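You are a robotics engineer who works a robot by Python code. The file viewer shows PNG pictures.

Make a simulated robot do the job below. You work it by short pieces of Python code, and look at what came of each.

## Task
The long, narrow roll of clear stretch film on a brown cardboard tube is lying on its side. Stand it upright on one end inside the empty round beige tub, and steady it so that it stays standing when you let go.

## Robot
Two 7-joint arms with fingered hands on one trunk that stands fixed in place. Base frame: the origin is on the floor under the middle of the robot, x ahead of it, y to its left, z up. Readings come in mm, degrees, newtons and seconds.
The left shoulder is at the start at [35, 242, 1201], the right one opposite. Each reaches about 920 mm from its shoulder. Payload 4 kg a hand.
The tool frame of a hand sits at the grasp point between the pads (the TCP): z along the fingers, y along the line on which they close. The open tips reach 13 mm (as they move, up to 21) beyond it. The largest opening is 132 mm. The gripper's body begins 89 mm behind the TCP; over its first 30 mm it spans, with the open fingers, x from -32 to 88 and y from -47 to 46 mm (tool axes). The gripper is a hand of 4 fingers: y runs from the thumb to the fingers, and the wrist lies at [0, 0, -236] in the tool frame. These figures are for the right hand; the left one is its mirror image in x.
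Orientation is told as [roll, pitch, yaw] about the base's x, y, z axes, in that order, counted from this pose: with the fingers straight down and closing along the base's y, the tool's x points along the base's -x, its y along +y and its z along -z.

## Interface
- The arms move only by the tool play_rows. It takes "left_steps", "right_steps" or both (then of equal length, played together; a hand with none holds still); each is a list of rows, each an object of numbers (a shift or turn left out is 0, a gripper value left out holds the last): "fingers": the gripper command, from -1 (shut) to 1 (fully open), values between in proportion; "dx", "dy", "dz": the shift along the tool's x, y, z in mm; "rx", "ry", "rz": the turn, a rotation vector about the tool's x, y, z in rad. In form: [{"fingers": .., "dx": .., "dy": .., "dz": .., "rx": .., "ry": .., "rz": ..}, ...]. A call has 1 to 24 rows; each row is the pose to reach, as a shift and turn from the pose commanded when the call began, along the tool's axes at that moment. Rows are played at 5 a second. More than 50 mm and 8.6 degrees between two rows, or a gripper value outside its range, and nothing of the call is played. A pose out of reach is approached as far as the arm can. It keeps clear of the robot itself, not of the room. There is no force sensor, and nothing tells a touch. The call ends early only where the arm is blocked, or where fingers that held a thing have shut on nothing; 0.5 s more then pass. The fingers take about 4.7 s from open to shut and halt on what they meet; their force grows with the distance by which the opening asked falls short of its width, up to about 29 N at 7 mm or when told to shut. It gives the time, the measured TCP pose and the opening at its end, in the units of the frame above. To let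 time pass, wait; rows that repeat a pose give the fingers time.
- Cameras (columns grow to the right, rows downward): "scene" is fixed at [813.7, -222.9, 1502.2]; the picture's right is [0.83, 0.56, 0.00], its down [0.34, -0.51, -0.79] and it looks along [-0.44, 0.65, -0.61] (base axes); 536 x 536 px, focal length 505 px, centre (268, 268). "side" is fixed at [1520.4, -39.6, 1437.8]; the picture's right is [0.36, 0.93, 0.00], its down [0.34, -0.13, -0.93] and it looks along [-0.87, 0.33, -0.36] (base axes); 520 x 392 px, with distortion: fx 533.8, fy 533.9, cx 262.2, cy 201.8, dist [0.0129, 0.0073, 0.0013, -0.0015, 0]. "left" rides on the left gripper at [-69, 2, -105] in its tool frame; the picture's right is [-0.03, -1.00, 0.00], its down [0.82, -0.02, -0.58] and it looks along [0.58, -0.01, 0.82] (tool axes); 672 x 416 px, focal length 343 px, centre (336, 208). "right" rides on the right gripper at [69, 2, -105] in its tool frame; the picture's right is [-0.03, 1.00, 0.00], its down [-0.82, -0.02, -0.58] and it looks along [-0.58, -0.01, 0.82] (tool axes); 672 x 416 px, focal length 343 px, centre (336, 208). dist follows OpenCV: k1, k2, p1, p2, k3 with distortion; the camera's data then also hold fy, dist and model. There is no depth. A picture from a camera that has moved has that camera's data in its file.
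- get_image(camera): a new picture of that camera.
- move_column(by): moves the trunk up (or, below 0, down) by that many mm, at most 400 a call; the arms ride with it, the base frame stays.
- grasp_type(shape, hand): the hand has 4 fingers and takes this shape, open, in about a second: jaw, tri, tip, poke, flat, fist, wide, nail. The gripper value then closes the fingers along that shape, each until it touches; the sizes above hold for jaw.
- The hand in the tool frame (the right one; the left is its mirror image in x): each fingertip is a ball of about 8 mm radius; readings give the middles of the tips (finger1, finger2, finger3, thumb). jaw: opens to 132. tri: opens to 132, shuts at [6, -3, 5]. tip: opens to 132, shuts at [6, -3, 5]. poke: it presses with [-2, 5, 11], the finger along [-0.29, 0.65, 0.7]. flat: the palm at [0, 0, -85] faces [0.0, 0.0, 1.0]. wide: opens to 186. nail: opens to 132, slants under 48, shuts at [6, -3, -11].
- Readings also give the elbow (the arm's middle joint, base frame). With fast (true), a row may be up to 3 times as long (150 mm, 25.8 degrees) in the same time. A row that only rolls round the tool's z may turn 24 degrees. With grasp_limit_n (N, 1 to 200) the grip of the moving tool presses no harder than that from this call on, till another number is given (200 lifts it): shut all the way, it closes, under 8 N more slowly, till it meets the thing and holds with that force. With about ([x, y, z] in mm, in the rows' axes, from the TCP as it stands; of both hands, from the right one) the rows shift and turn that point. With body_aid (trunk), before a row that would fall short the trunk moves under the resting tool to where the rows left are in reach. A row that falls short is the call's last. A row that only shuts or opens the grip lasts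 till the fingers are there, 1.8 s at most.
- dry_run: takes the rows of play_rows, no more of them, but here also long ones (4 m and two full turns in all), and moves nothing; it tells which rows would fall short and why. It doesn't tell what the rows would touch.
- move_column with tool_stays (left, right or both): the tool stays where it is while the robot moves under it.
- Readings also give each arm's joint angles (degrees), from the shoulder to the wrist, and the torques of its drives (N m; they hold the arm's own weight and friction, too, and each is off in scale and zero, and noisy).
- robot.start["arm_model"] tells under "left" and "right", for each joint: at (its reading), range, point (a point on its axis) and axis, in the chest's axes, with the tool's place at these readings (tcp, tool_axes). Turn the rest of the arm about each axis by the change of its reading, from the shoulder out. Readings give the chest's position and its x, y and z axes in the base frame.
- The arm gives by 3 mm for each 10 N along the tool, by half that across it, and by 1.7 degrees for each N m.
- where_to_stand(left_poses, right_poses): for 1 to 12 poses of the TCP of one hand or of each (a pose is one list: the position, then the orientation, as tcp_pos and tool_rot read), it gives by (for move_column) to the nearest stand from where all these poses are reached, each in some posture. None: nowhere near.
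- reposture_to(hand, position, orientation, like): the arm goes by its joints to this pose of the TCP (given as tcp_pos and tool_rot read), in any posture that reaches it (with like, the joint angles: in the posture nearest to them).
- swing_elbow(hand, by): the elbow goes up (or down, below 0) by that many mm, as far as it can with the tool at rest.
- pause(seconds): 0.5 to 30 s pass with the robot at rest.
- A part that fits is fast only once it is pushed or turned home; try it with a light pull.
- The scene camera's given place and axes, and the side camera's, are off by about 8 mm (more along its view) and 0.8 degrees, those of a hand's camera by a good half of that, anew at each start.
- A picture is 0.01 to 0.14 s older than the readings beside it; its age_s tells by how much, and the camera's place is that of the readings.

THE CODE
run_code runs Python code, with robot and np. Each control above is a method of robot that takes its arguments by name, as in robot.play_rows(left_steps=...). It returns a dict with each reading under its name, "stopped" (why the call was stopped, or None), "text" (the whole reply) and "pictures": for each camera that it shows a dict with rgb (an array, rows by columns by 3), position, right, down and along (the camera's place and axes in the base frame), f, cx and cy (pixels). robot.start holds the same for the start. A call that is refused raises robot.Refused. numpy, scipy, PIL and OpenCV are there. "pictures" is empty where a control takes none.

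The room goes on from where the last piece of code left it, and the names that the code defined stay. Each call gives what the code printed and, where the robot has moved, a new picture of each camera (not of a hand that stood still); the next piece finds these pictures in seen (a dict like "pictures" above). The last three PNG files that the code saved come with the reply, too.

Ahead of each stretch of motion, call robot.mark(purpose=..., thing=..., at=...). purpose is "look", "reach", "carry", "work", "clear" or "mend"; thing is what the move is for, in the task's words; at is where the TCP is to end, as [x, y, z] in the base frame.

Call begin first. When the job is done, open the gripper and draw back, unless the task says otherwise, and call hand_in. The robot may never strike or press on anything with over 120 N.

Request:
begin()

```text
The code runs in /workdir/runs/start0.
t: 0.0
left_tcp_pos: [454.6, 467.2, 1193.0]
left_tool_rot: [0.0, 0.1, 0.0]
left_opening: 132.1
left_shape: jaw
left_fingertips: [[-18.9, 74.3, 4.6], [17.8, 74.1, 5.4], [18.0, -73.8, 4.9], [-17.9, -74.3, 4.8]]
left_joint angles: [125.8, 67.7, -94.8, 89.1, -77.4, 115.2, -66.2]
left_joint torques: [12.49, -7.77, 7.89, -1.31, -0.03, -0.09, 0.05]
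left_elbow: [177.9, 556.3, 1287.2]
right_tcp_pos: [466.7, 57.2, 1229.7]
right_tool_rot: [0.1, 0.0, 0.0]
right_opening: 132.0
right_shape: jaw
right_fingertips: [[18.6, 74.3, 5.2], [-18.5, 73.9, 4.9], [-18.8, -74.0, 5.1], [17.9, -73.6, 4.7]]
right_joint angles: [112.0, 1.0, -69.3, 70.9, 102.1, -115.2, -13.9]
right_joint torques: [17.14, 2.53, 6.59, -0.26, 0.21, -0.61, -0.16]
right_elbow: [369.2, -220.4, 1326.3]
trunk travel left (down, up): [-427.0, 328.0]
chest position: [17.1, -0.3, 1200.7]
chest axes: [[0.9982, 0.0, -0.0596], [0.0, 1.0, -0.0001], [0.0596, 0.0001, 0.9982]]
at 0 s; pictures: scene, right, left, side
```

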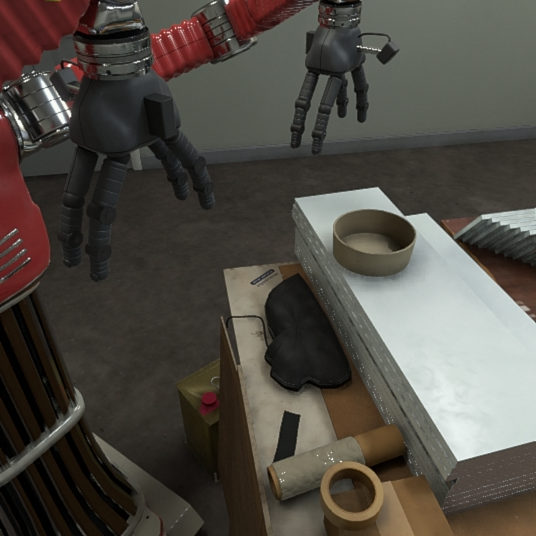

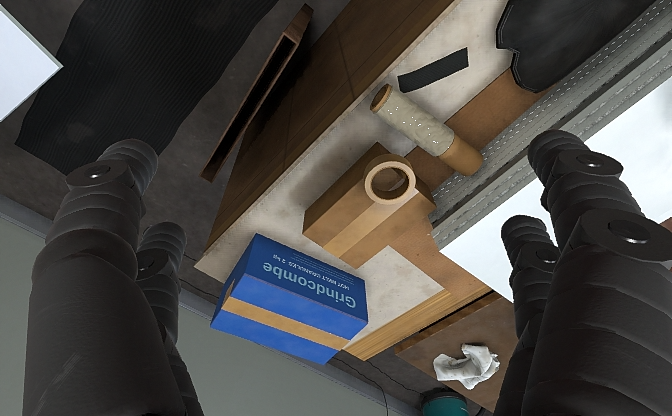

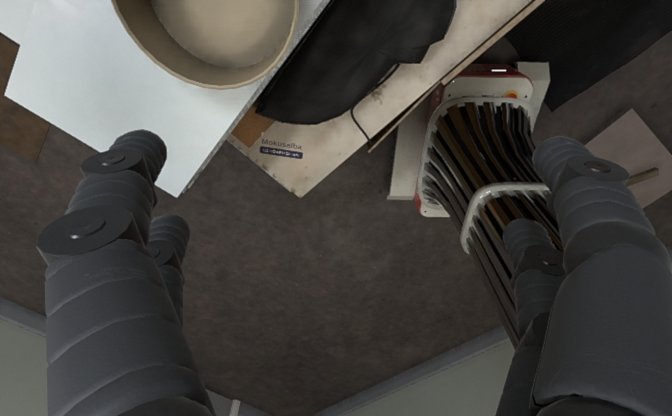

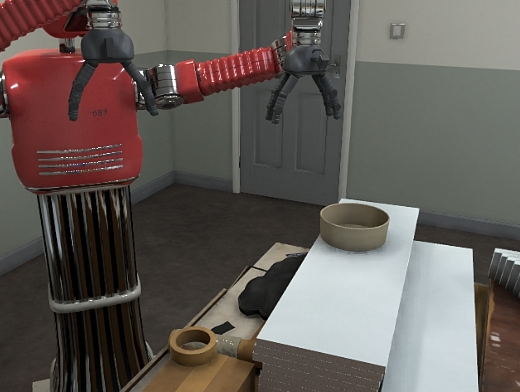

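```python
from PIL import Image
import json
S=robot.start
print(S.keys())
for k,p in S['pictures'].items():
    print(k,{a:b for a,b in p.items() if a!='rgb'})
print(S['arm_model'])
def crop(p,box,s,name):
    im=Image.fromarray(p['rgb']).crop(box)
    im=im.resize((im.width*s,im.height*s),Image.BICUBIC); im.save(name)
P0=S['pictures']
crop(P0['scene'],(240,390,460,536),5,'a.png')
crop(P0['right'],(340,60,520,220),6,'b.png')
crop(P0['side'],(150,290,300,392),7,'c.png')
```

```text
dict_keys(['stopped', 'text', 't', 'left_tcp_pos', 'left_tool_rot', 'left_opening', 'left_shape', 'left_fingertips', 'left_joint angles', 'left_joint torques', 'left_elbow', 'right_tcp_pos', 'right_tool_rot', 'right_opening', 'right_shape', 'right_fingertips', 'right_joint angles', 'right_joint torques', 'right_elbow', 'trunk travel left (down, up)', 'chest position', 'chest axes', 'pictures', 'arm_model'])
scene {'position': array([ 813.7, -222.9, 1502.2]), 'right': array([0.828 , 0.5607, 0.    ]), 'down': array([ 0.3434, -0.5072, -0.7904]), 'along': array([-0.4432,  0.6545, -0.6125]), 'f': 505.1, 'cx': 268.0, 'cy': 268.0, 'age_s': 0.108}
right {'position': array([ 398.1,   58. , 1334.9]), 'right': array([ 2.290e-02,  9.998e-01, -4.000e-04]), 'down': array([ 0.8166, -0.0185,  0.5768]), 'along': array([ 0.5766, -0.0135, -0.8169]), 'f': 342.9, 'cx': 336.0, 'cy': 208.0, 'age_s': 0.115}
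left {'position': array([ 523.8,  468.7, 1297.6]), 'right': array([ 2.550e-02, -9.997e-01, -3.000e-04]), 'down': array([-0.8155, -0.021 ,  0.5783]), 'along': array([-0.5781, -0.0145, -0.8158]), 'f': 342.9, 'cx': 336.0, 'cy': 208.0, 'age_s': 0.125}
side {'position': array([1520.4,  -39.6, 1437.8]), 'right': array([0.3553, 0.9348, 0.    ]), 'down': array([ 0.34  , -0.1292, -0.9315]), 'along': array([-0.8707,  0.3309, -0.3637]), 'f': 533.8, 'cx': 262.2, 'cy': 201.8, 'fy': 533.9, 'dist': array([ 0.0129,  0.0073,  0.0013, -0.0015,  0.    ]), 'model': 'radial', 'age_s': 0.128}
{'left': {'at': [125.77, 67.65, -94.82, 89.11, -77.4, 115.21, -66.23], 'range': [[-66.0, 170.0], [-23.0, 147.0], [-147.0, 147.0], [2.0, 144.0], [-164.0, 164.0], [-115.0, 115.0], [-172.0, 172.0]], 'point': [[18.9, 170.3, 1.5], [18.9, 242.3, 1.5], [51.6, 340.4, 25.1], [152.5, 557.7, 94.7], [245.3, 548.3, 150.9], [423.1, 467.3, 256.3], [426.4, 467.3, 201.4]], 'axis': [[0.0, -1.0, -0.0001], [-0.5852, -0.0001, 0.8109], [-0.3083, -0.9249, -0.2226], [0.5202, 0.032, -0.8535], [-0.8011, 0.3646, -0.4746], [0.4023, 0.9152, 0.024], [-0.0596, 0.0, 0.9982]], 'slides': [False, False, False, False, False, False, False], 'tcp': [437.2, 467.3, 20.3], 'tool_axes': [[-0.9982, -0.0001, -0.0596], [-0.0001, 1.0, 0.0], [0.0596, 0.0, -0.9982]]}, 'right': {'at': [112.0, 0.97, -69.3, 70.86, 102.14, -115.2, -13.95], 'range': [[-66.0, 170.0], [-23.0, 147.0], [-147.0, 147.0], [2.0, 144.0], [-164.0, 164.0], [-115.0, 115.0], [-172.0, 172.0]], 'point': [[18.9, -170.5, 1.4], [18.9, -242.5, 1.4], [117.2, -244.3, 41.3], [342.9, -219.6, 144.5], [391.2, -137.9, 197.8], [433.9, 57.0, 295.1], [437.2, 57.0, 240.2]], 'axis': [[0.0, -1.0, -0.0001], [0.3754, 0.0001, -0.9269], [0.9267, -0.017, 0.3754], [-0.3567, -0.3535, 0.8647], [0.1924, 0.878, 0.4383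], [0.9688, -0.2411, 0.0579], [0.0597, 0.0002, -0.9982]], 'slides': [False, False, False, False, False, False, False], 'tcp': [448.0, 57.1, 59.2], 'tool_axes': [[-0.9982, 0.0001, -0.0597], [0.0001, 1.0, 0.0002], [0.0597, 0.0002, -0.9982]]}}
at 0 s; pictures: a.png, b.png, c.png
```

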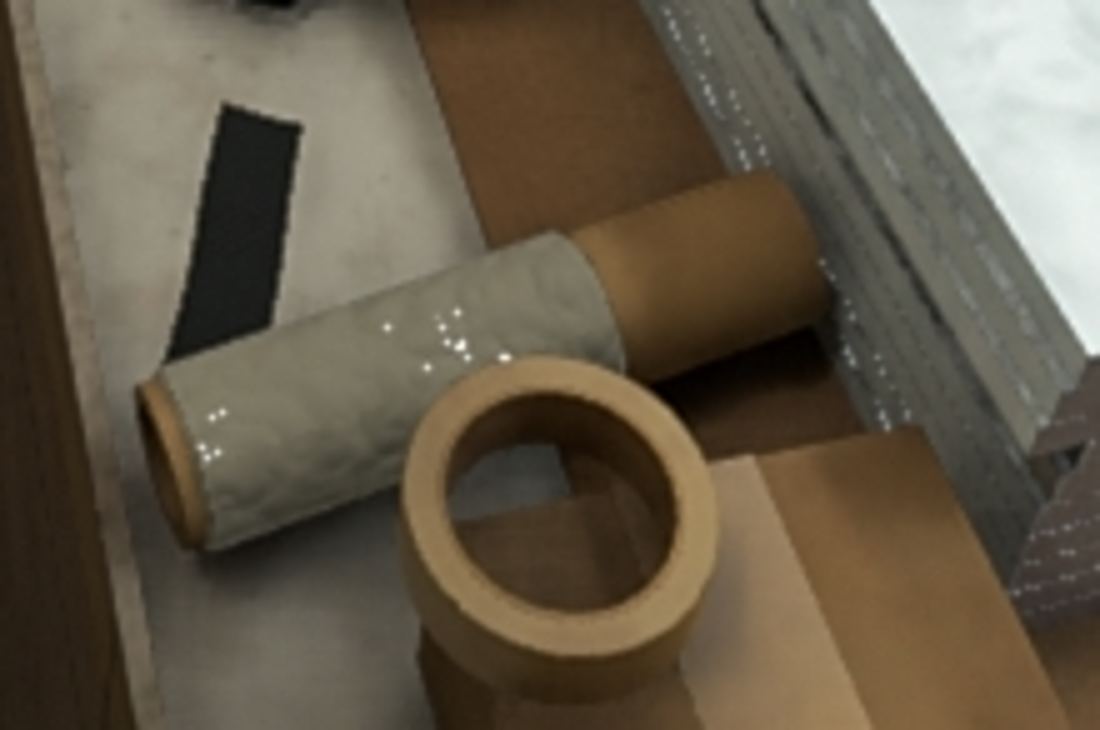

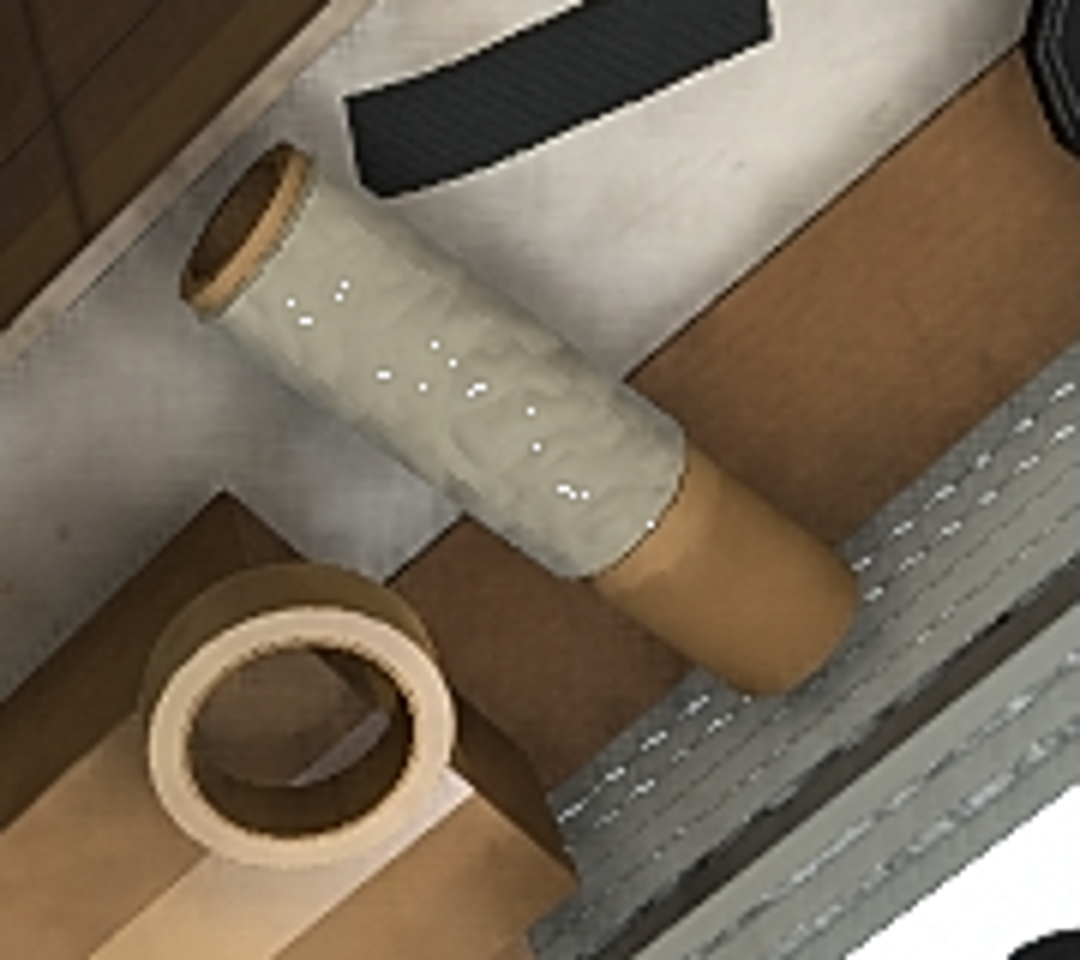

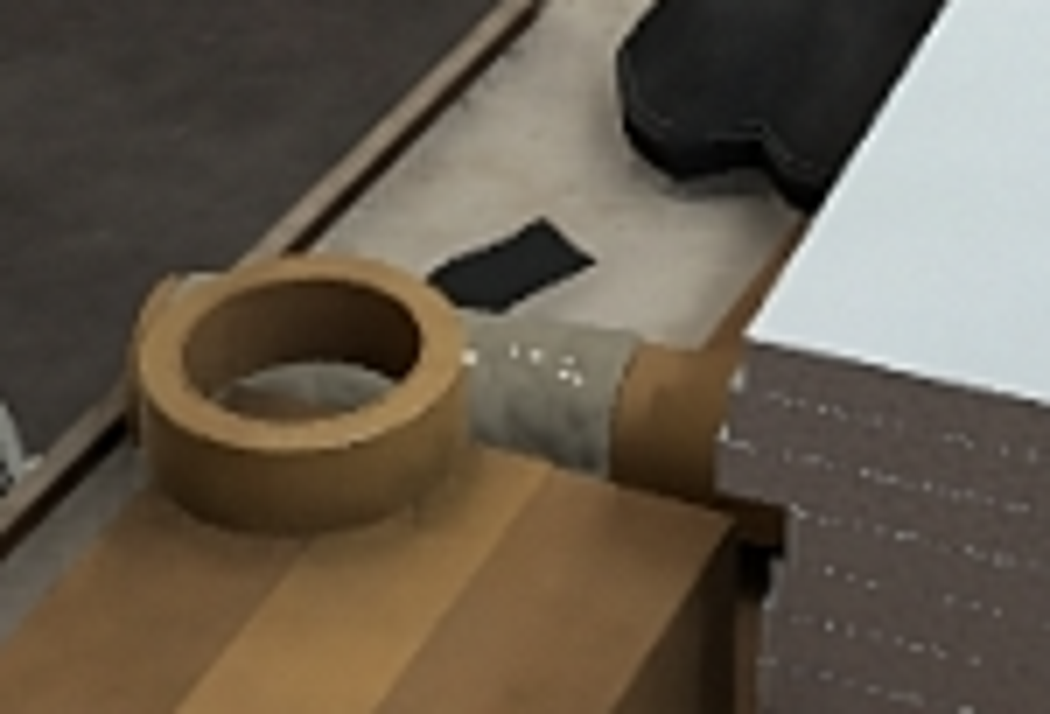

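```python
import cv2
from scipy.spatial.transform import Rotation as Rot
from scipy.optimize import least_squares
np.set_printoptions(precision=1,suppress=True,linewidth=150)
def ray(p,uv):
    if 'dist' in p:
        K=np.array([[p['f'],0,p['cx']],[0,p['fy'],p['cy']],[0,0,1]])
        x,y=cv2.undistortPoints(np.array([[uv]],float),K,p['dist'])[0,0]
    else:
        x=(uv[0]-p['cx'])/p['f'];y=(uv[1]-p['cy'])/p['f']
    d=p['along']+x*p['right']+y*p['down']
    return np.array(p['position']),d/np.linalg.norm(d)
def proj(p,X):
    X=np.atleast_2d(X)-p['position']
    z=X@p['along'];x=X@p['right']/z;y=X@p['down']/z
    if 'dist' in p:
        k1,k2,p1,p2,k3=p['dist'];r2=x*x+y*y;k=1+k1*r2+k2*r2*r2
        x,y=x*k+2*p1*x*y+p2*(r2+2*x*x),y*k+p1*(r2+2*y*y)+2*p2*x*y
    return np.c_[p['cx']+p['f']*x,p['cy']+p.get('fy',p['f'])*y]
def tri(obs):
    A=np.zeros((3,3));b=np.zeros(3)
    for p,uv in obs:
        o,d=ray(p,uv);M=np.eye(3)-np.outer(d,d);A+=M;b+=M@o
    X=np.linalg.solve(A,b)
    return X,[ (proj(p,X)[0]-uv).round(1) for p,uv in obs]
def onz(p,uv,z):
    o,d=ray(p,uv);return o+d*(z-o[2])/d[2]
sc,ri,le,si=P0['scene'],P0['right'],P0['left'],P0['side']
A=lambda x,y:(240+x/5,390+y/5)
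B=lambda x,y:(340+x/6,60+y/6)
C=lambda x,y:(150+x/7,290+y/7)
print('strip c1',tri([(sc,A(302,125)),(ri,B(773,37)),(si,C(596,261))]))
print('strip c2',tri([(sc,A(224,102)),(si,C(544,217)),(ri,(467,47.5))]))
print('tape top',tri([(sc,A(560,503)),(ri,B(300,737)),(si,C(301,352))]))
print('roll end',tri([(sc,A(165,466)),(ri,B(242,222))]))
print('box corner',tri([(sc,A(922,427)),(ri,B(578,882)),(si,C(733,516))]))
print('box tape corner',tri([(sc,A(752,456)),(ri,B(473,790)),(si,C(553,466))]))
print('stack corner',tri([(sc,A(1090,356)),(ri,(439.5,251)),(si,C(745,333))]))
crop(sc,(280,170,460,300),6,'a.png')
crop(si,(290,180,440,280),7,'b.png')
crop(le,(0,0,400,220),3,'c.png')
```

```text
strip c1 (array([542.9, 272.1, 732.4]), [array([-3. , -1.1]), array([-2.5,  2.2]), array([2.3, 0.2])])
strip c2 (array([514.2, 263.6, 733.2]), [array([-3.2, -1. ]), array([2.3, 0.2]), array([-2.4,  2.5])])
tape top (array([702.4, 139. , 838. ]), [array([-3.3, -1.6]), array([-1.9,  1.7]), array([2.3, 0.8])])
roll end (array([583.4, 130.1, 746. ]), [array([-0.4,  0.2]), array([0.4, 0.2])])
box corner (array([774.1, 234. , 811. ]), [array([-3.9, -1.9]), array([-1.7,  1.9]), array([2.2, 1. ])])
box tape corner (array([737.9, 196.9, 811.8]), [array([-3.2, -1.3]), array([-1.8,  1.5]), array([2.3, 0.6])])
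stack corner (array([808.7, 224.6, 893. ]), [array([-3.5, -2.1]), array([-2.1,  1.5]), array([2.2, 0.9])])
at 0 s; pictures: a.png, b.png, c.png
```

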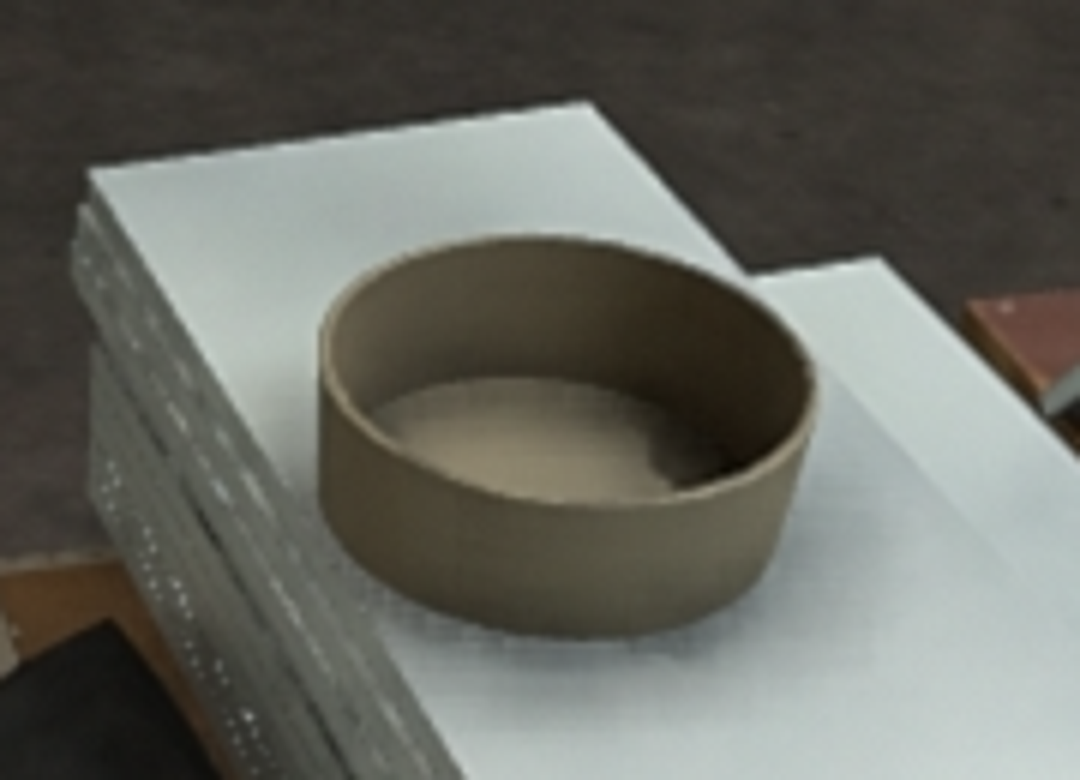

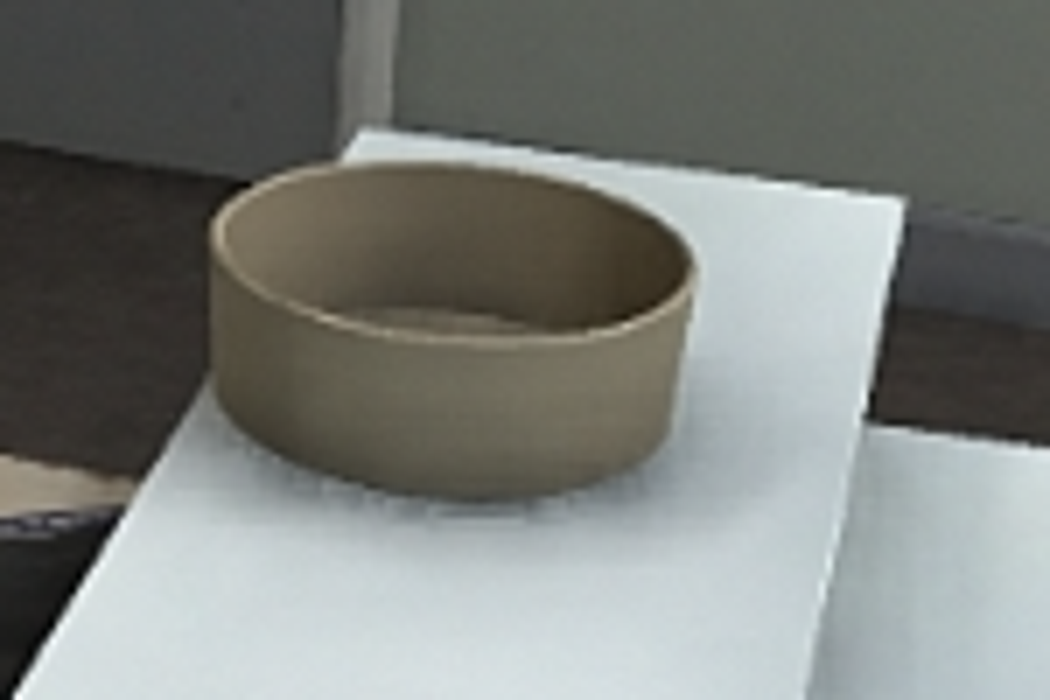

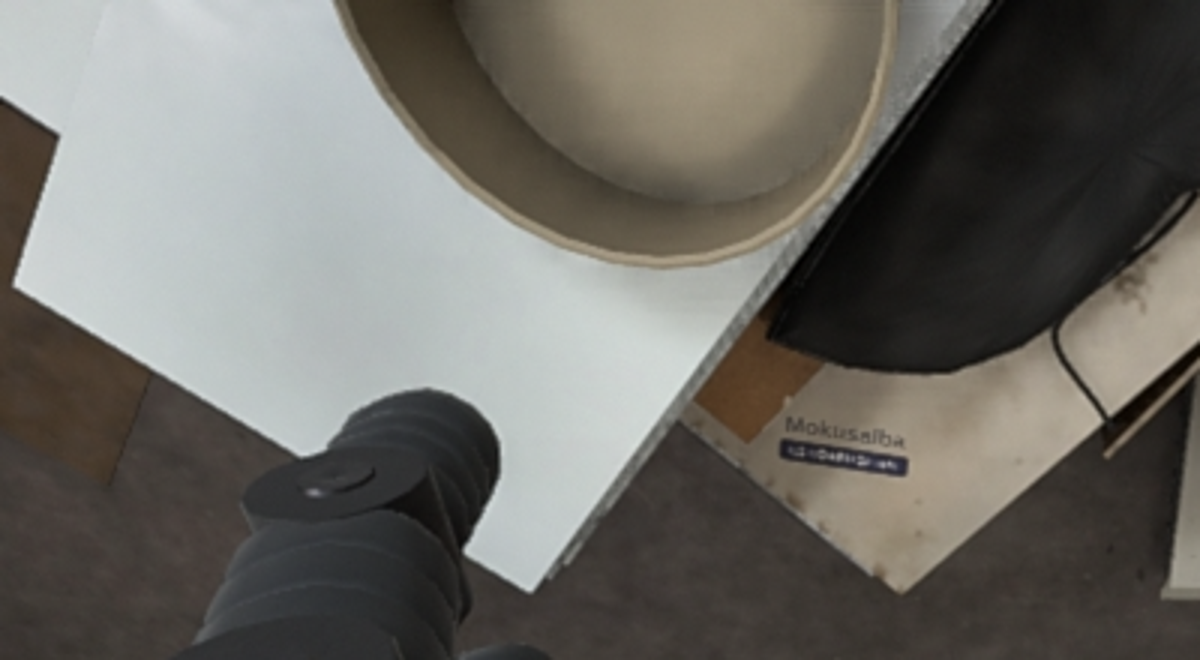

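```python
from PIL import ImageDraw
R0=np.diag([-1.,1,-1])
def Rm(rpy): return Rot.from_euler('xyz',rpy,degrees=True).as_matrix()@R0
def rpy(R): return Rot.from_matrix(R@R0.T).as_euler('xyz',degrees=True)
def tips(S,h): return np.array(S[h+'_tcp_pos'])+np.array(S[h+'_fingertips'])@Rm(S[h+'_tool_rot']).T
def over(p,box,s,name,pts=(),lines=(),balls=()):
    im=Image.fromarray(p['rgb']).crop(box)
    im=im.resize((im.width*s,im.height*s),Image.BICUBIC);d=ImageDraw.Draw(im)
    f=lambda X:(proj(p,X)-np.array(box[:2]))*s
    for X in pts:
        u,v=f(X)[0];d.ellipse((u-2,v-2,u+2,v+2),fill='red')
    for L in lines:
        d.line([tuple(q) for q in f(L)],fill='lime',width=1)
    for X,r in balls:
        u,v=f(X)[0];rr=r*p['f']/((X-p['position'])@p['along'])*s
        d.ellipse((u-rr,v-rr,u+rr,v+rr),outline='yellow')
    im.save(name)
TL,TR=tips(S,'left'),tips(S,'right')
bl=[(X,8) for X in np.r_[TL,TR]]
over(sc,(50,170,230,295),6,'a.png',balls=bl)
over(sc,(280,90,380,170),9,'b.png',balls=bl)
over(si,(55,90,355,135),5,'c.png',balls=bl)
print(proj(sc,np.r_[TL,TR]));print(proj(si,np.r_[TL,TR]))
```

```text
[[356.  114.4]
 [336.4 110.3]
 [290.1 139.7]
 [310.5 145.3]
 [174.9 191.1]
 [200.1 200.4]
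 [ 92.9 270.6]
 [ 66.3 256.3]]
[[338.7 113.1]
 [330.9 110.3]
 [271.1 114.8]
 [277.1 118.2]
 [151.5 107.7]
 [154.7 111.1]
 [ 74.1 117.2]
 [ 73.3 113. ]]
at 0 s; pictures: a.png, b.png, c.png
```

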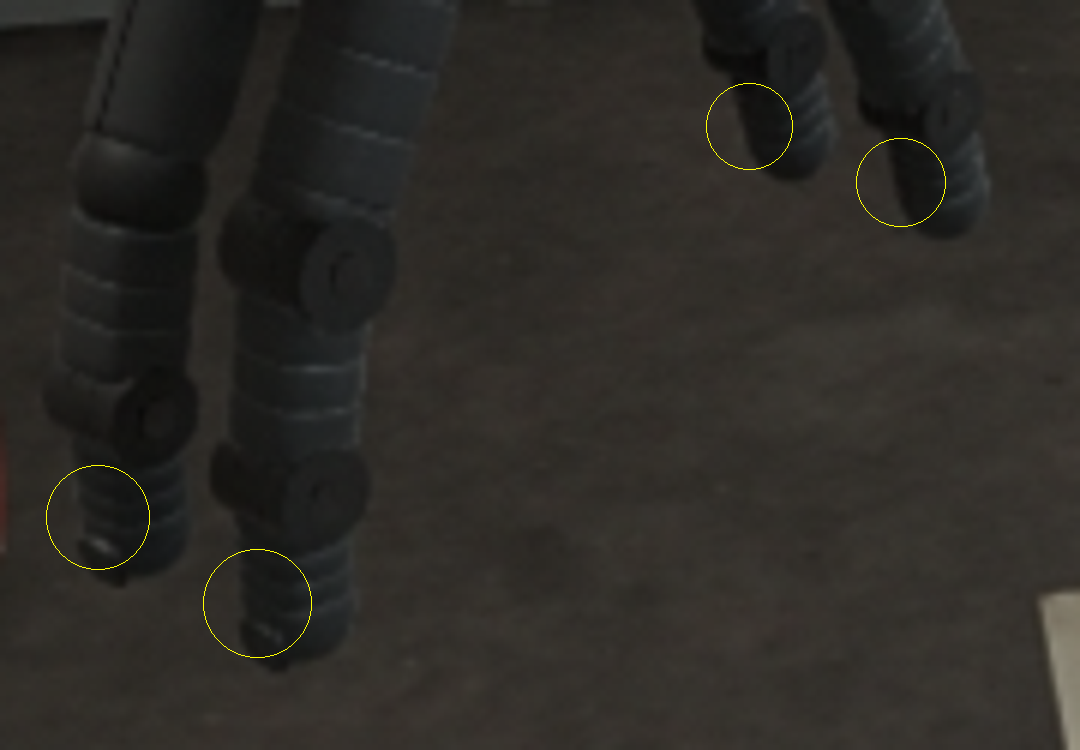

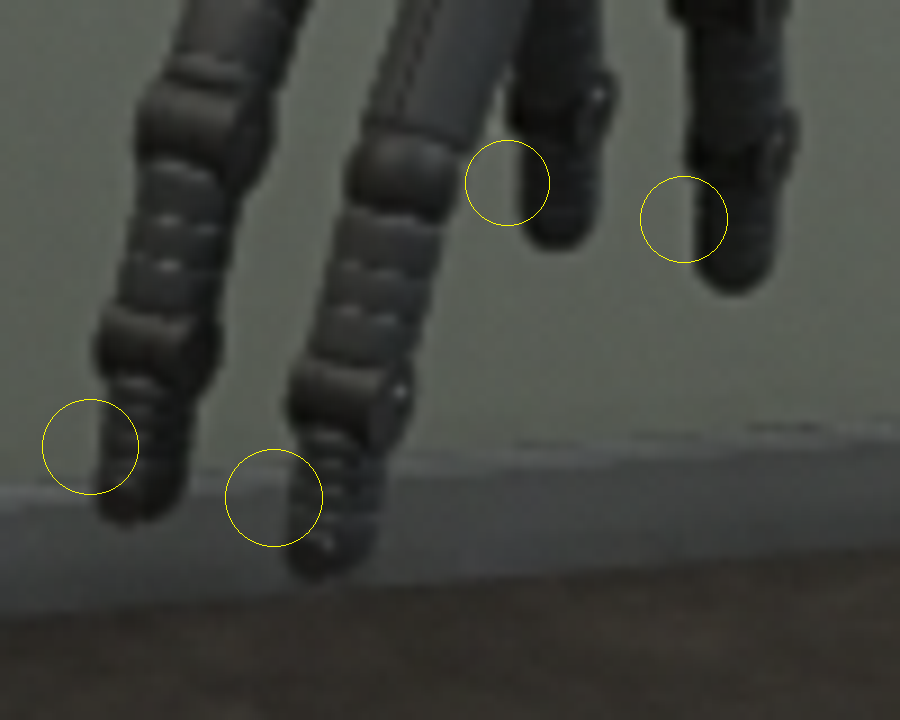

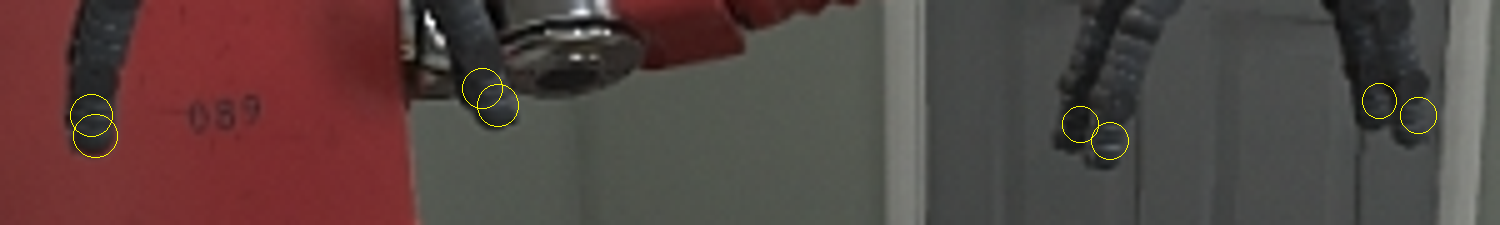

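```python
over(ri,(0,0,672,416),2,'a.png',balls=[(X,8) for X in TR])
over(le,(0,0,672,416),2,'b.png',balls=[(X,8) for X in TL])
over(sc,(200,240,400,440),5,'c.png')
```

```text
at 0 s; pictures: a.png, b.png, c.png
```

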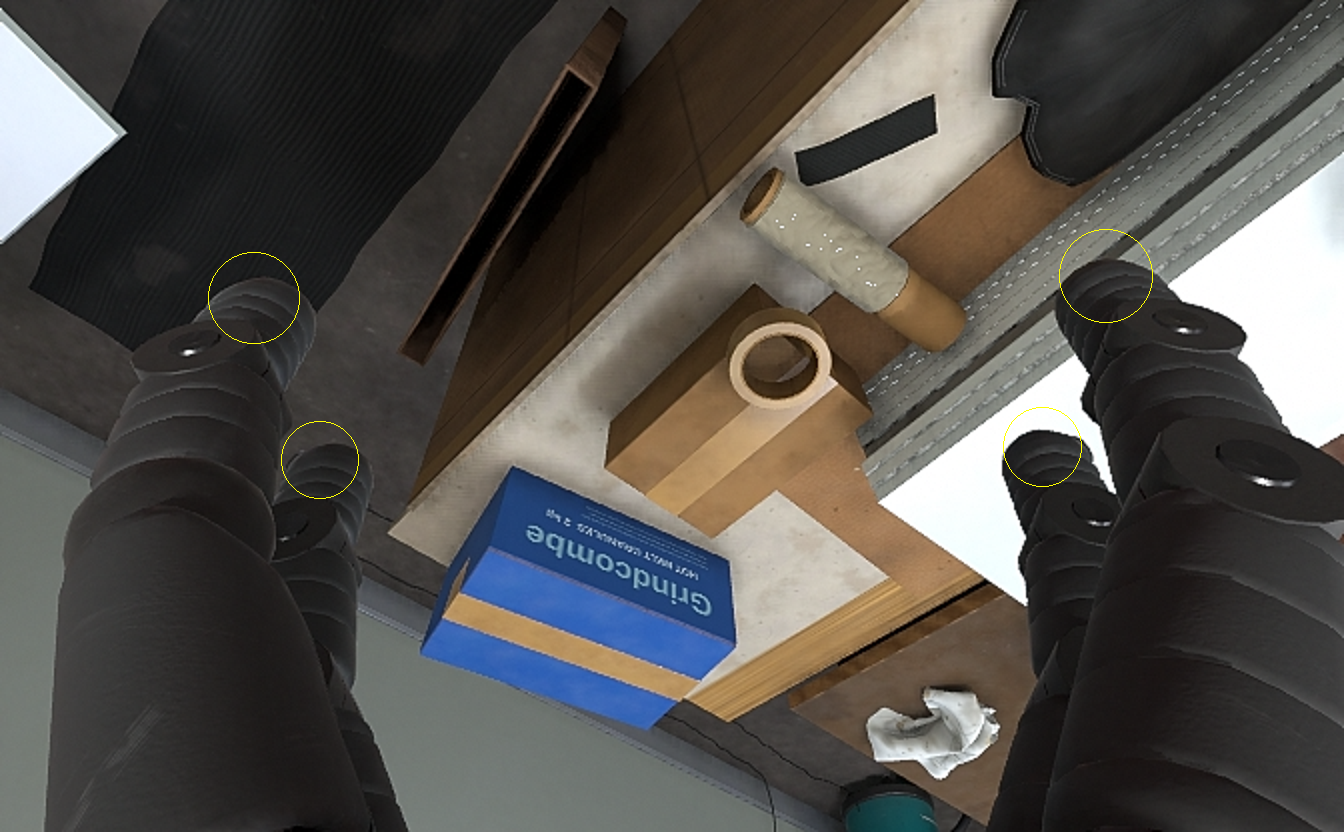

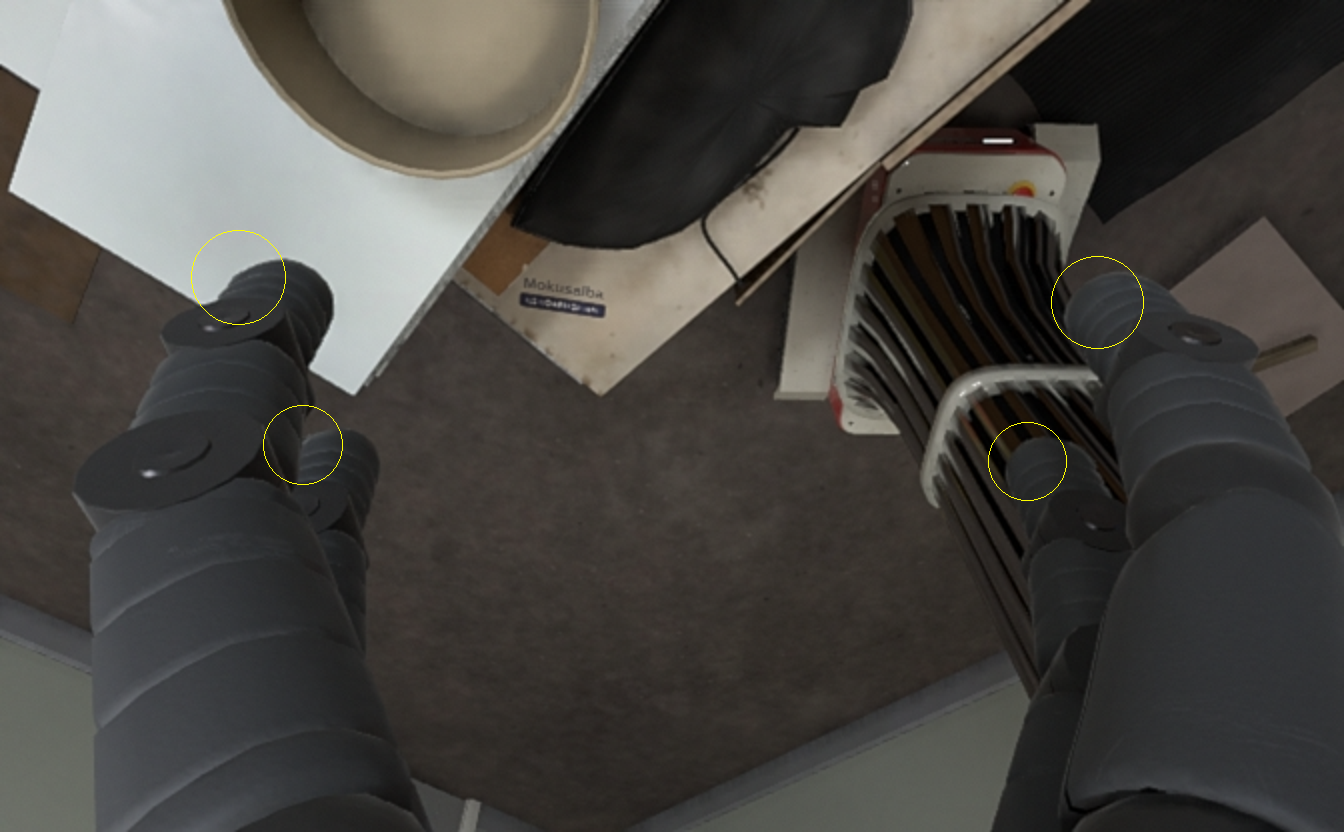

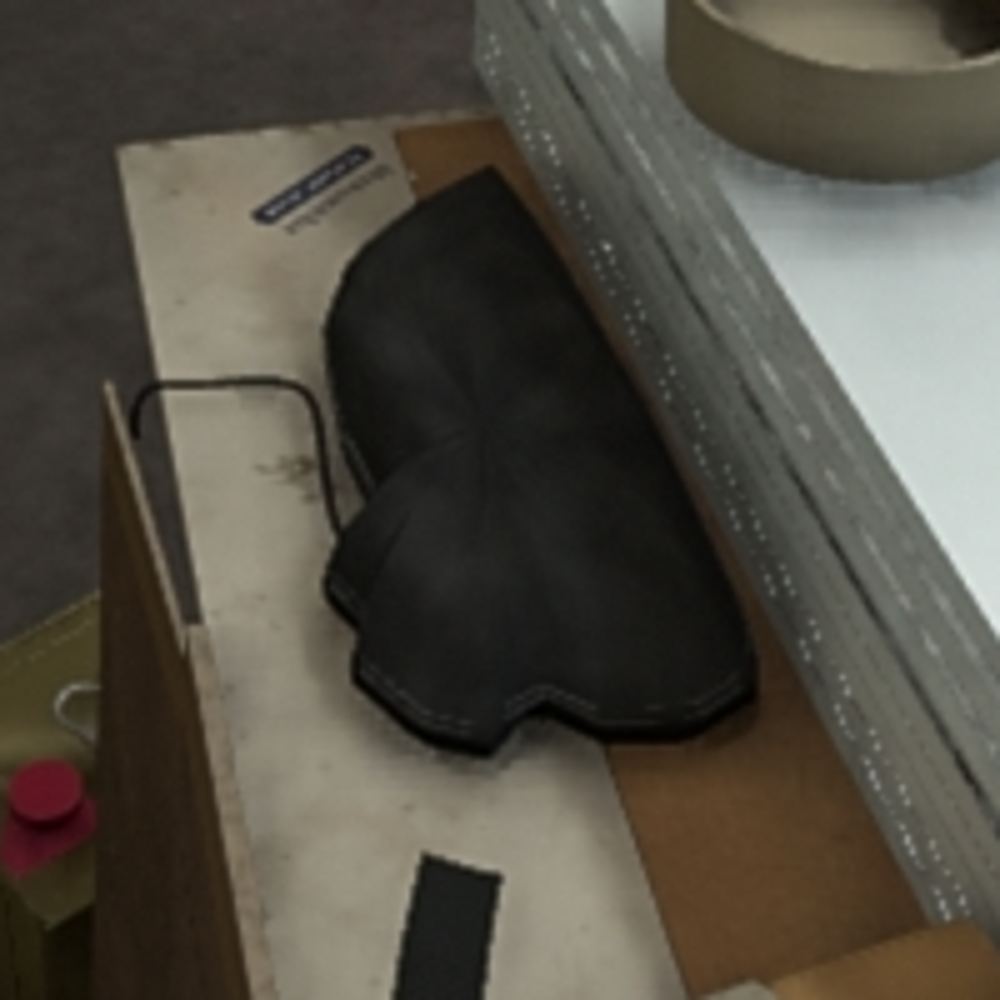

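```python
def adj(p,v):
    q=dict(p);M=np.c_[p['right'],p['down'],p['along']]
    M2=M@Rot.from_rotvec(np.radians(v[3:6])).as_matrix()
    q['position']=p['position']+M@v[:3];q['right'],q['down'],q['along']=M2.T
    return q
names=['scene','right','left','side']
SA=lambda x,y:(50+x/6,170+y/6); SB=lambda x,y:(280+x/9,90+y/9); SC=lambda x,y:(55+x/5,90+y/5)
known=[('scene',sc,TL[0],SB(734,255),.6),('scene',sc,TL[1],SB(558,212),.6),('scene',sc,TL[2],SB(140,480),.6),('scene',sc,TL[3],SB(329,533),.6),
('scene',sc,TR[0],SA(793,138),.7),('scene',sc,TR[1],SA(943,195),.7),('scene',sc,TR[2],SA(296,610),.7),('scene',sc,TR[3],SA(133,525),.7),
('side',si,TL[0],SC(1411,128),.7),('side',si,TL[1],SC(1372,112),.7),('side',si,TL[2],SC(1072,134),.7),('side',si,TL[3],SC(1102,151),.7),
('side',si,TR[1],SC(493,110),.7),('side',si,TR[2],SC(90,134),.7),
('right',ri,TR[0],(1110/2,308/2),4),('right',ri,TR[1],(1046/2,472/2),4),('right',ri,TR[2],(330/2,486/2),4),('right',ri,TR[3],(264/2,326/2),4),
('left',le,TL[0],(280/2,308/2),4),('left',le,TL[1],(337/2,470/2),4),('left',le,TL[2],(1048/2,478/2),4),('left',le,TL[3],(1116/2,320/2),4)]
TA=lambda x,y:(280+x/6,170+y/6); TB=lambda x,y:(290+x/7,180+y/7); TC=lambda x,y:(x/3,y/3); TD=lambda x,y:(200+x/5,240+y/5)
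ties={
'strip1':[('scene',sc,A(302,125)),('right',ri,B(773,37)),('side',si,C(596,261))],
'strip2':[('scene',sc,A(224,102)),('side',si,C(544,217)),('right',ri,(467,47.3))],
'tape':[('scene',sc,A(560,503)),('right',ri,B(300,737)),('side',si,C(301,352))],
'boxc':[('scene',sc,A(922,427)),('right',ri,B(578,882)),('side',si,C(733,516))],
'boxt':[('scene',sc,A(752,456)),('right',ri,B(473,790)),('side',si,C(553,466))],
'stack1':[('scene',sc,A(1090,356)),('right',ri,(439.5,251)),('side',si,C(745,333))],
'stack2':[('scene',sc,TA(89,170)),('side',si,TB(360,127)),('left',le,TC(531,594))],
'stack3':[('scene',sc,TA(588,100)),('side',si,TB(906,200)),('left',le,TC(13,287))],
'tablec':[('scene',sc,TD(116,147)),('left',le,TC(903,595))],
'brownc':[('scene',sc,TD(393,130)),('left',le,TC(749,443))],
'label':[('scene',sc,TD(312,185)),('left',le,TC(843,458))],
'board':[('scene',sc,TD(108,381)),('left',le,TC(1106,458))],
'rollend':[('scene',sc,A(165,466)),('right',ri,B(242,222))],
}
def bundle():
    keys=list(ties)
    X0=np.array([tri([(p,uv) for _,p,uv in ties[k]])[0] for k in keys])
    def res(x):
        cv={n:x[6*i:6*i+6] for i,n in enumerate(names)};X=x[24:].reshape(-1,3);r=[]
        for n in names:
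            s=np.array([5,5,8,.5,.5,.5])*(1 if n in('scene','side') else .6);r+=list(cv[n]/s)
        for n,p,Y,uv,s in known: r+=list((proj(adj(p,cv[n]),Y)[0]-uv)/s)
        for k,Y in zip(keys,X):
            for n,p,uv in ties[k]: r+=list((proj(adj(p,cv[n]),Y)[0]-uv)/.5)
        g=dict(zip(keys,X))
        r+=[(g['stack1'][2]-g['stack2'][2])/1.5,(g['stack3'][2]-g['stack2'][2])/1.5,(g['strip1'][2]-g['label'][2])/1.5,(g['tablec'][2]-g['label'][2])/1.5]
        return np.array(r)
    o=least_squares(res,np.r_[np.zeros(24),X0.ravel()])
    cv={n:o.x[6*i:6*i+6] for i,n in enumerate(names)}
    print('cost',o.cost,len(o.fun),np.abs(o.fun).max())
    return cv,dict(zip(keys,o.x[24:].reshape(-1,3)))
CV,G=bundle()
for k in CV:print(k,np.round(CV[k],2).tolist())
for k in G:print(k,G[k])
cal=lambda n,p:adj(p,CV[n])
scc,ric,lec,sic=[cal(n,P0[n]) for n in names]
# tub rim
rim=[(scc,TA(*q)) for q in [(320,350),(400,258),(530,233),(700,267),(818,390),(740,478),(600,506),(450,482),(350,420)]]+[(sic,TB(*q)) for q in [(210,237),(300,172),(420,160),(600,190),(697,268),(620,332),(500,346),(330,325)]]+[(lec,TC(*q)) for q in [(334,0),(385,100),(470,192),(560,245),(660,268),(760,248),(850,165),(897,30)]]
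def rr(x): return [np.linalg.norm(onz(p,uv,x[2])[:2]-x[:2])-x[3] for p,uv in rim]
o=least_squares(rr,[500,550,940,80]);print('tub',o.x,o.fun);TUB=o.x
```

```text
cost 18.350193486618874 140 1.7506440516644854
scene [-3.42, 1.09, 1.62, 0.43, -0.33, -0.35]
right [-1.73, -5.25, -1.47, -0.35, 0.21, 0.15]
left [-4.2, -3.62, -3.27, 0.09, -0.36, 0.23]
side [-1.23, 2.2, -3.46, 0.27, 0.32, -0.58]
strip1 [538.1 276.9 731.6]
strip2 [509.1 268.2 732.3]
tape [698.3 142.8 836.8]
boxc [770.2 238.4 810.5]
boxt [733.6 201.2 811.1]
stack1 [804.6 228.4 892.8]
stack2 [255.6 694.8 893.6]
stack3 [396.5 862.1 893.7]
tablec [150.3 537.3 731.2]
brownc [259.3 624.5 734.4]
label [248.8 569.3 731.1]
board [247.6 409.2 721.4]
rollend [578.1 128.7 756. ]
tub [507.7 587.  953.2  81.6] [-0.9 -0.6  1.7  1.2 -0.6 -2.9 -0.8  1.4  0.6  0.3 -0.3  0.6  0.4 -0.3  0.5  0.6  2.1 -0.6 -0.2 -0.3 -0.7 -0.4 -0.2 -0.8  0.2]
at 0 s; pictures: none, as the robot has not moved
```

```python
def ldist(p,uv,a,u):
    o,d=ray(p,uv);n=np.cross(d,u);n/=np.linalg.norm(n);return abs((o-a)@n)
film=[(scc,A(*q)) for q in [(170,365),(350,303),(545,232),(215,550),(390,490)]]+[(ric,B(*q)) for q in [(325,172),(620,378),(670,415),(225,325),(465,512),(550,571)]]
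tube=[(scc,A(*q)) for q in [(590,225),(730,177),(660,382),(800,328)]]+[(ric,B(*q)) for q in [(700,448),(840,552),(605,593),(730,683)]]
def ax(x): return np.array([x[0],128.7,x[1]]),np.array([np.cos(x[2]),np.sin(x[2]),x[3]])/np.hypot(1,x[3])
def rr(x):
    a,u=ax(x)
    return [ldist(p,uv,a,u)-x[4] for p,uv in film]+[ldist(p,uv,a,u)-x[5] for p,uv in tube]
o=least_squares(rr,[578,756,.8,0,26,24]);print(o.x.round(3).tolist(),np.degrees(o.x[2]),o.fun)
a,u=ax(o.x);rf,rt=o.x[4:]
def circ(c,n,r):
    n=n/np.linalg.norm(n);e1=np.cross(n,[0.3,0.1,1]);e1/=np.linalg.norm(e1);e2=np.cross(n,e1)
    t=np.linspace(0,2*np.pi,73)[:,None];return c+r*(np.cos(t)*e1+np.sin(t)*e2)
L=[circ(a,u,rt),circ(a+5*u,u,rf),circ(a+138*u,u,rf),circ(a+210*u,u,rt)]
over(scc,(240,390,460,536),5,'a.png',lines=L)
over(ric,(340,60,520,220),6,'b.png',lines=L)
over(sic,(150,290,300,392),7,'c.png',lines=L)
```

```text
[579.159, 756.959, 0.952, 0.029, 27.251, 25.404] 54.54170708568042 [ 0.5  0.2  1.  -0.2  1.1 -2.7  0.3  0.4 -3.1  1.2  1.2  0.3  0.   0.8  0.2 -0.1 -0.  -1.  -0.4]
at 0 s; pictures: a.png, b.png, c.png
```

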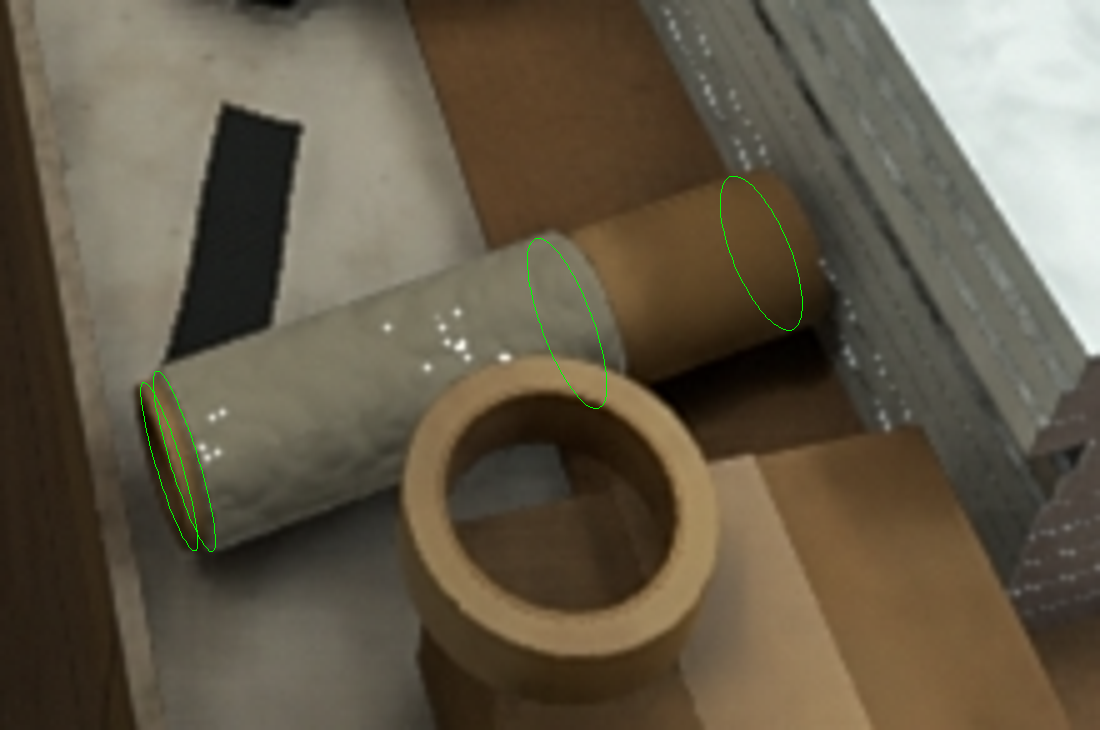

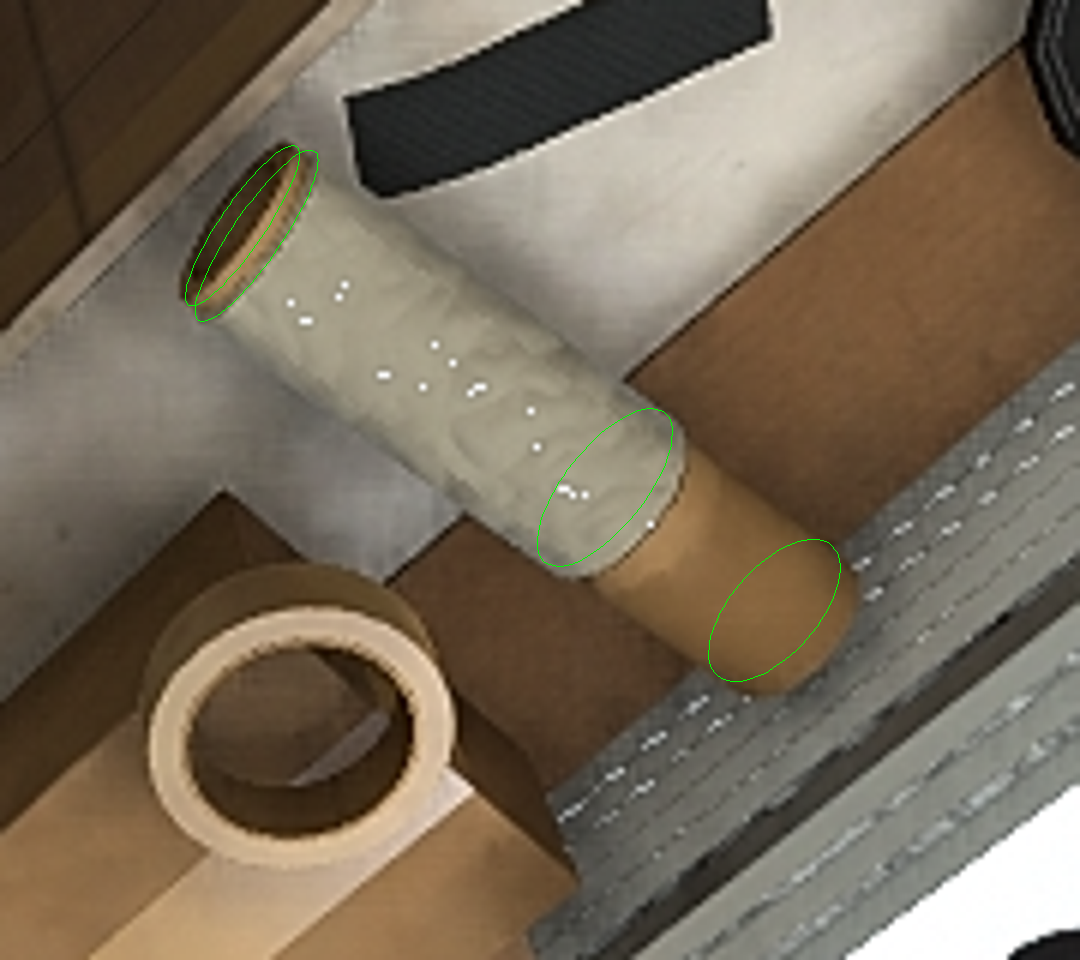

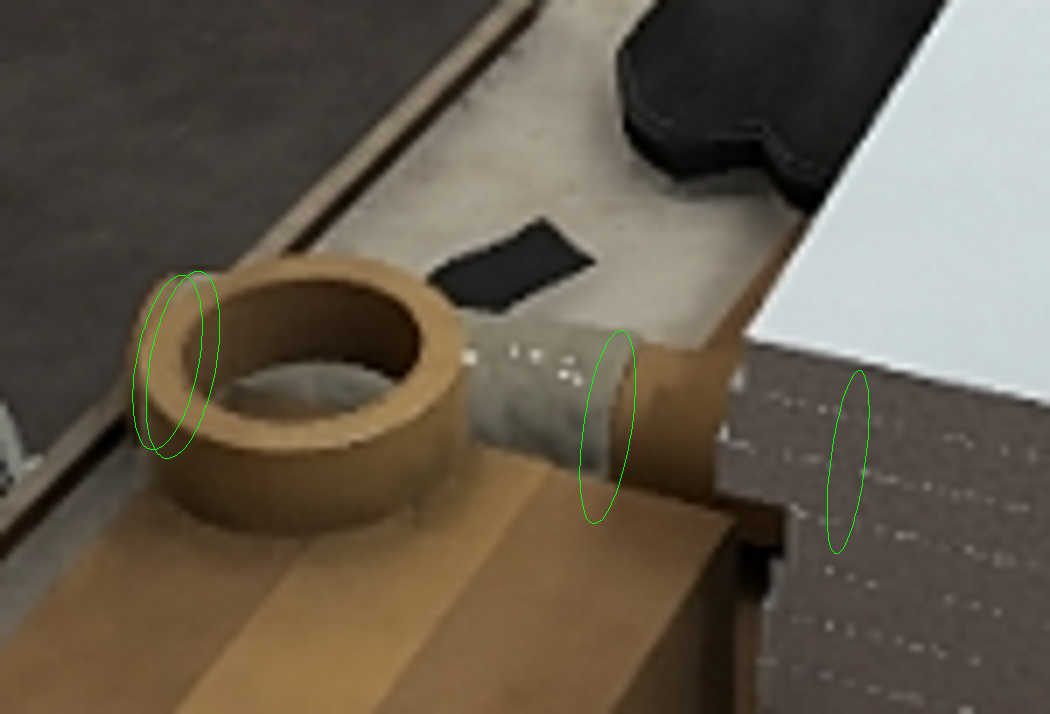

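```python
uh=np.array([u[0],u[1],0]);uh/=np.linalg.norm(uh);nn=np.array([uh[1],-uh[0],0])
sn=lambda X:np.array([(X-a)@uh,(X-a)@nn,X[2]])
tp=[(scc,A(*q)) for q in [(401,490),(440,395),(540,355),(660,400),(718,520),(680,615),(570,657),(455,605)]]+[(ric,B(*q)) for q in [(148,745),(200,645),(310,606),(410,640),(455,725),(410,825),(290,868),(190,830)]]+[(sic,C(*q)) for q in [(137,355),(300,256),(466,345),(300,450)]]
def rr(x): return [np.linalg.norm(onz(p,uv,x[2])[:2]-x[:2])-x[3] for p,uv in tp]
o=least_squares(rr,[698,143,837,43]);TAPE=o.x;print('tape',o.x,o.fun,sn(o.x[:3]))
print('box foot corner',sn(onz(ric,B(224,490),731)),sn(onz(scc,A(420,660),731)))
print('stack foot',sn(onz(ric,B(700,665),734)),sn(onz(ric,B(850,540),734)),sn(onz(ric,B(1075,348),734)),sn(onz(scc,A(728,172),734)),sn(onz(scc,A(865,428),734)))
print('stack top',sn(onz(ric,B(1075,790),893)),sn(onz(ric,B(850,955),893)),sn(onz(scc,A(872,0),893)))
print('sheet edge',sn(onz(ric,B(625,378),734)),sn(onz(ric,B(465,515),734)))
print('board top',[sn(onz(ric,B(200,150),z)) for z in (730,750,770)],[sn(onz(scc,A(100,420),z)) for z in (730,750,770)])
RL=Rm(S['left_tool_rot']);pL=np.array(S['left_tcp_pos'])
RR=Rm(S['right_tool_rot']);pR=np.array(S['right_tcp_pos'])
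g=[pL+np.array([[x,0,-80],[x,0,-200]])@RL.T for x in (-100,-80,-60,-40,0,40)]+[pL+np.array([[-100,0,z],[40,0,z]])@RL.T for z in (-80,-100,-120,-140,-160)]
over(scc,(280,0,420,160),7,'a.png',lines=g)
g=[pR+np.array([[-18,y,20],[-18,y,-140]])@RR.T for y in range(-80,81,20)]+[pR+np.array([[-18,-80,z],[-18,80,z]])@RR.T for z in range(-140,21,20)]
over(sic,(50,0,180,135),8,'b.png',lines=g)
over(sic,(130,0,370,135),5,'c.png')
```

```text
tape [698.4 143.  838.5  43.1] [ 0.6  0.2  0.4  0.5 -0.6 -1.1  0.1  0.2  0.   0.3 -0.3 -1.2 -0.2  1.3  0.4 -1.1  0.6 -0.6  0.1  0.5] [ 80.9  88.8 838.5]
box foot corner [ 55.1  73.4 731. ] [ 55.1  70.4 731. ]
stack foot [224.3  33.3 734. ] [230.8 -26.1 734. ] [ 238.5 -108.   734. ] [230.6 -48.  734. ] [222.2  52.8 734. ]
stack top [226.5 -32.3 893. ] [219.4  36.3 893. ] [223.1   5.  893. ]
sheet edge [132.4 -24.9 734. ] [122.7  36.4 734. ]
board top [array([-15.5,  -5.5, 730. ]), array([-20.6,  -9. , 750. ]), array([-25.6, -12.4, 770. ])] [array([-10.1, -36.8, 730. ]), array([-13.8, -25.7, 750. ]), array([-17.5, -14.5, 770. ])]
at 0 s; pictures: a.png, b.png, c.png
```

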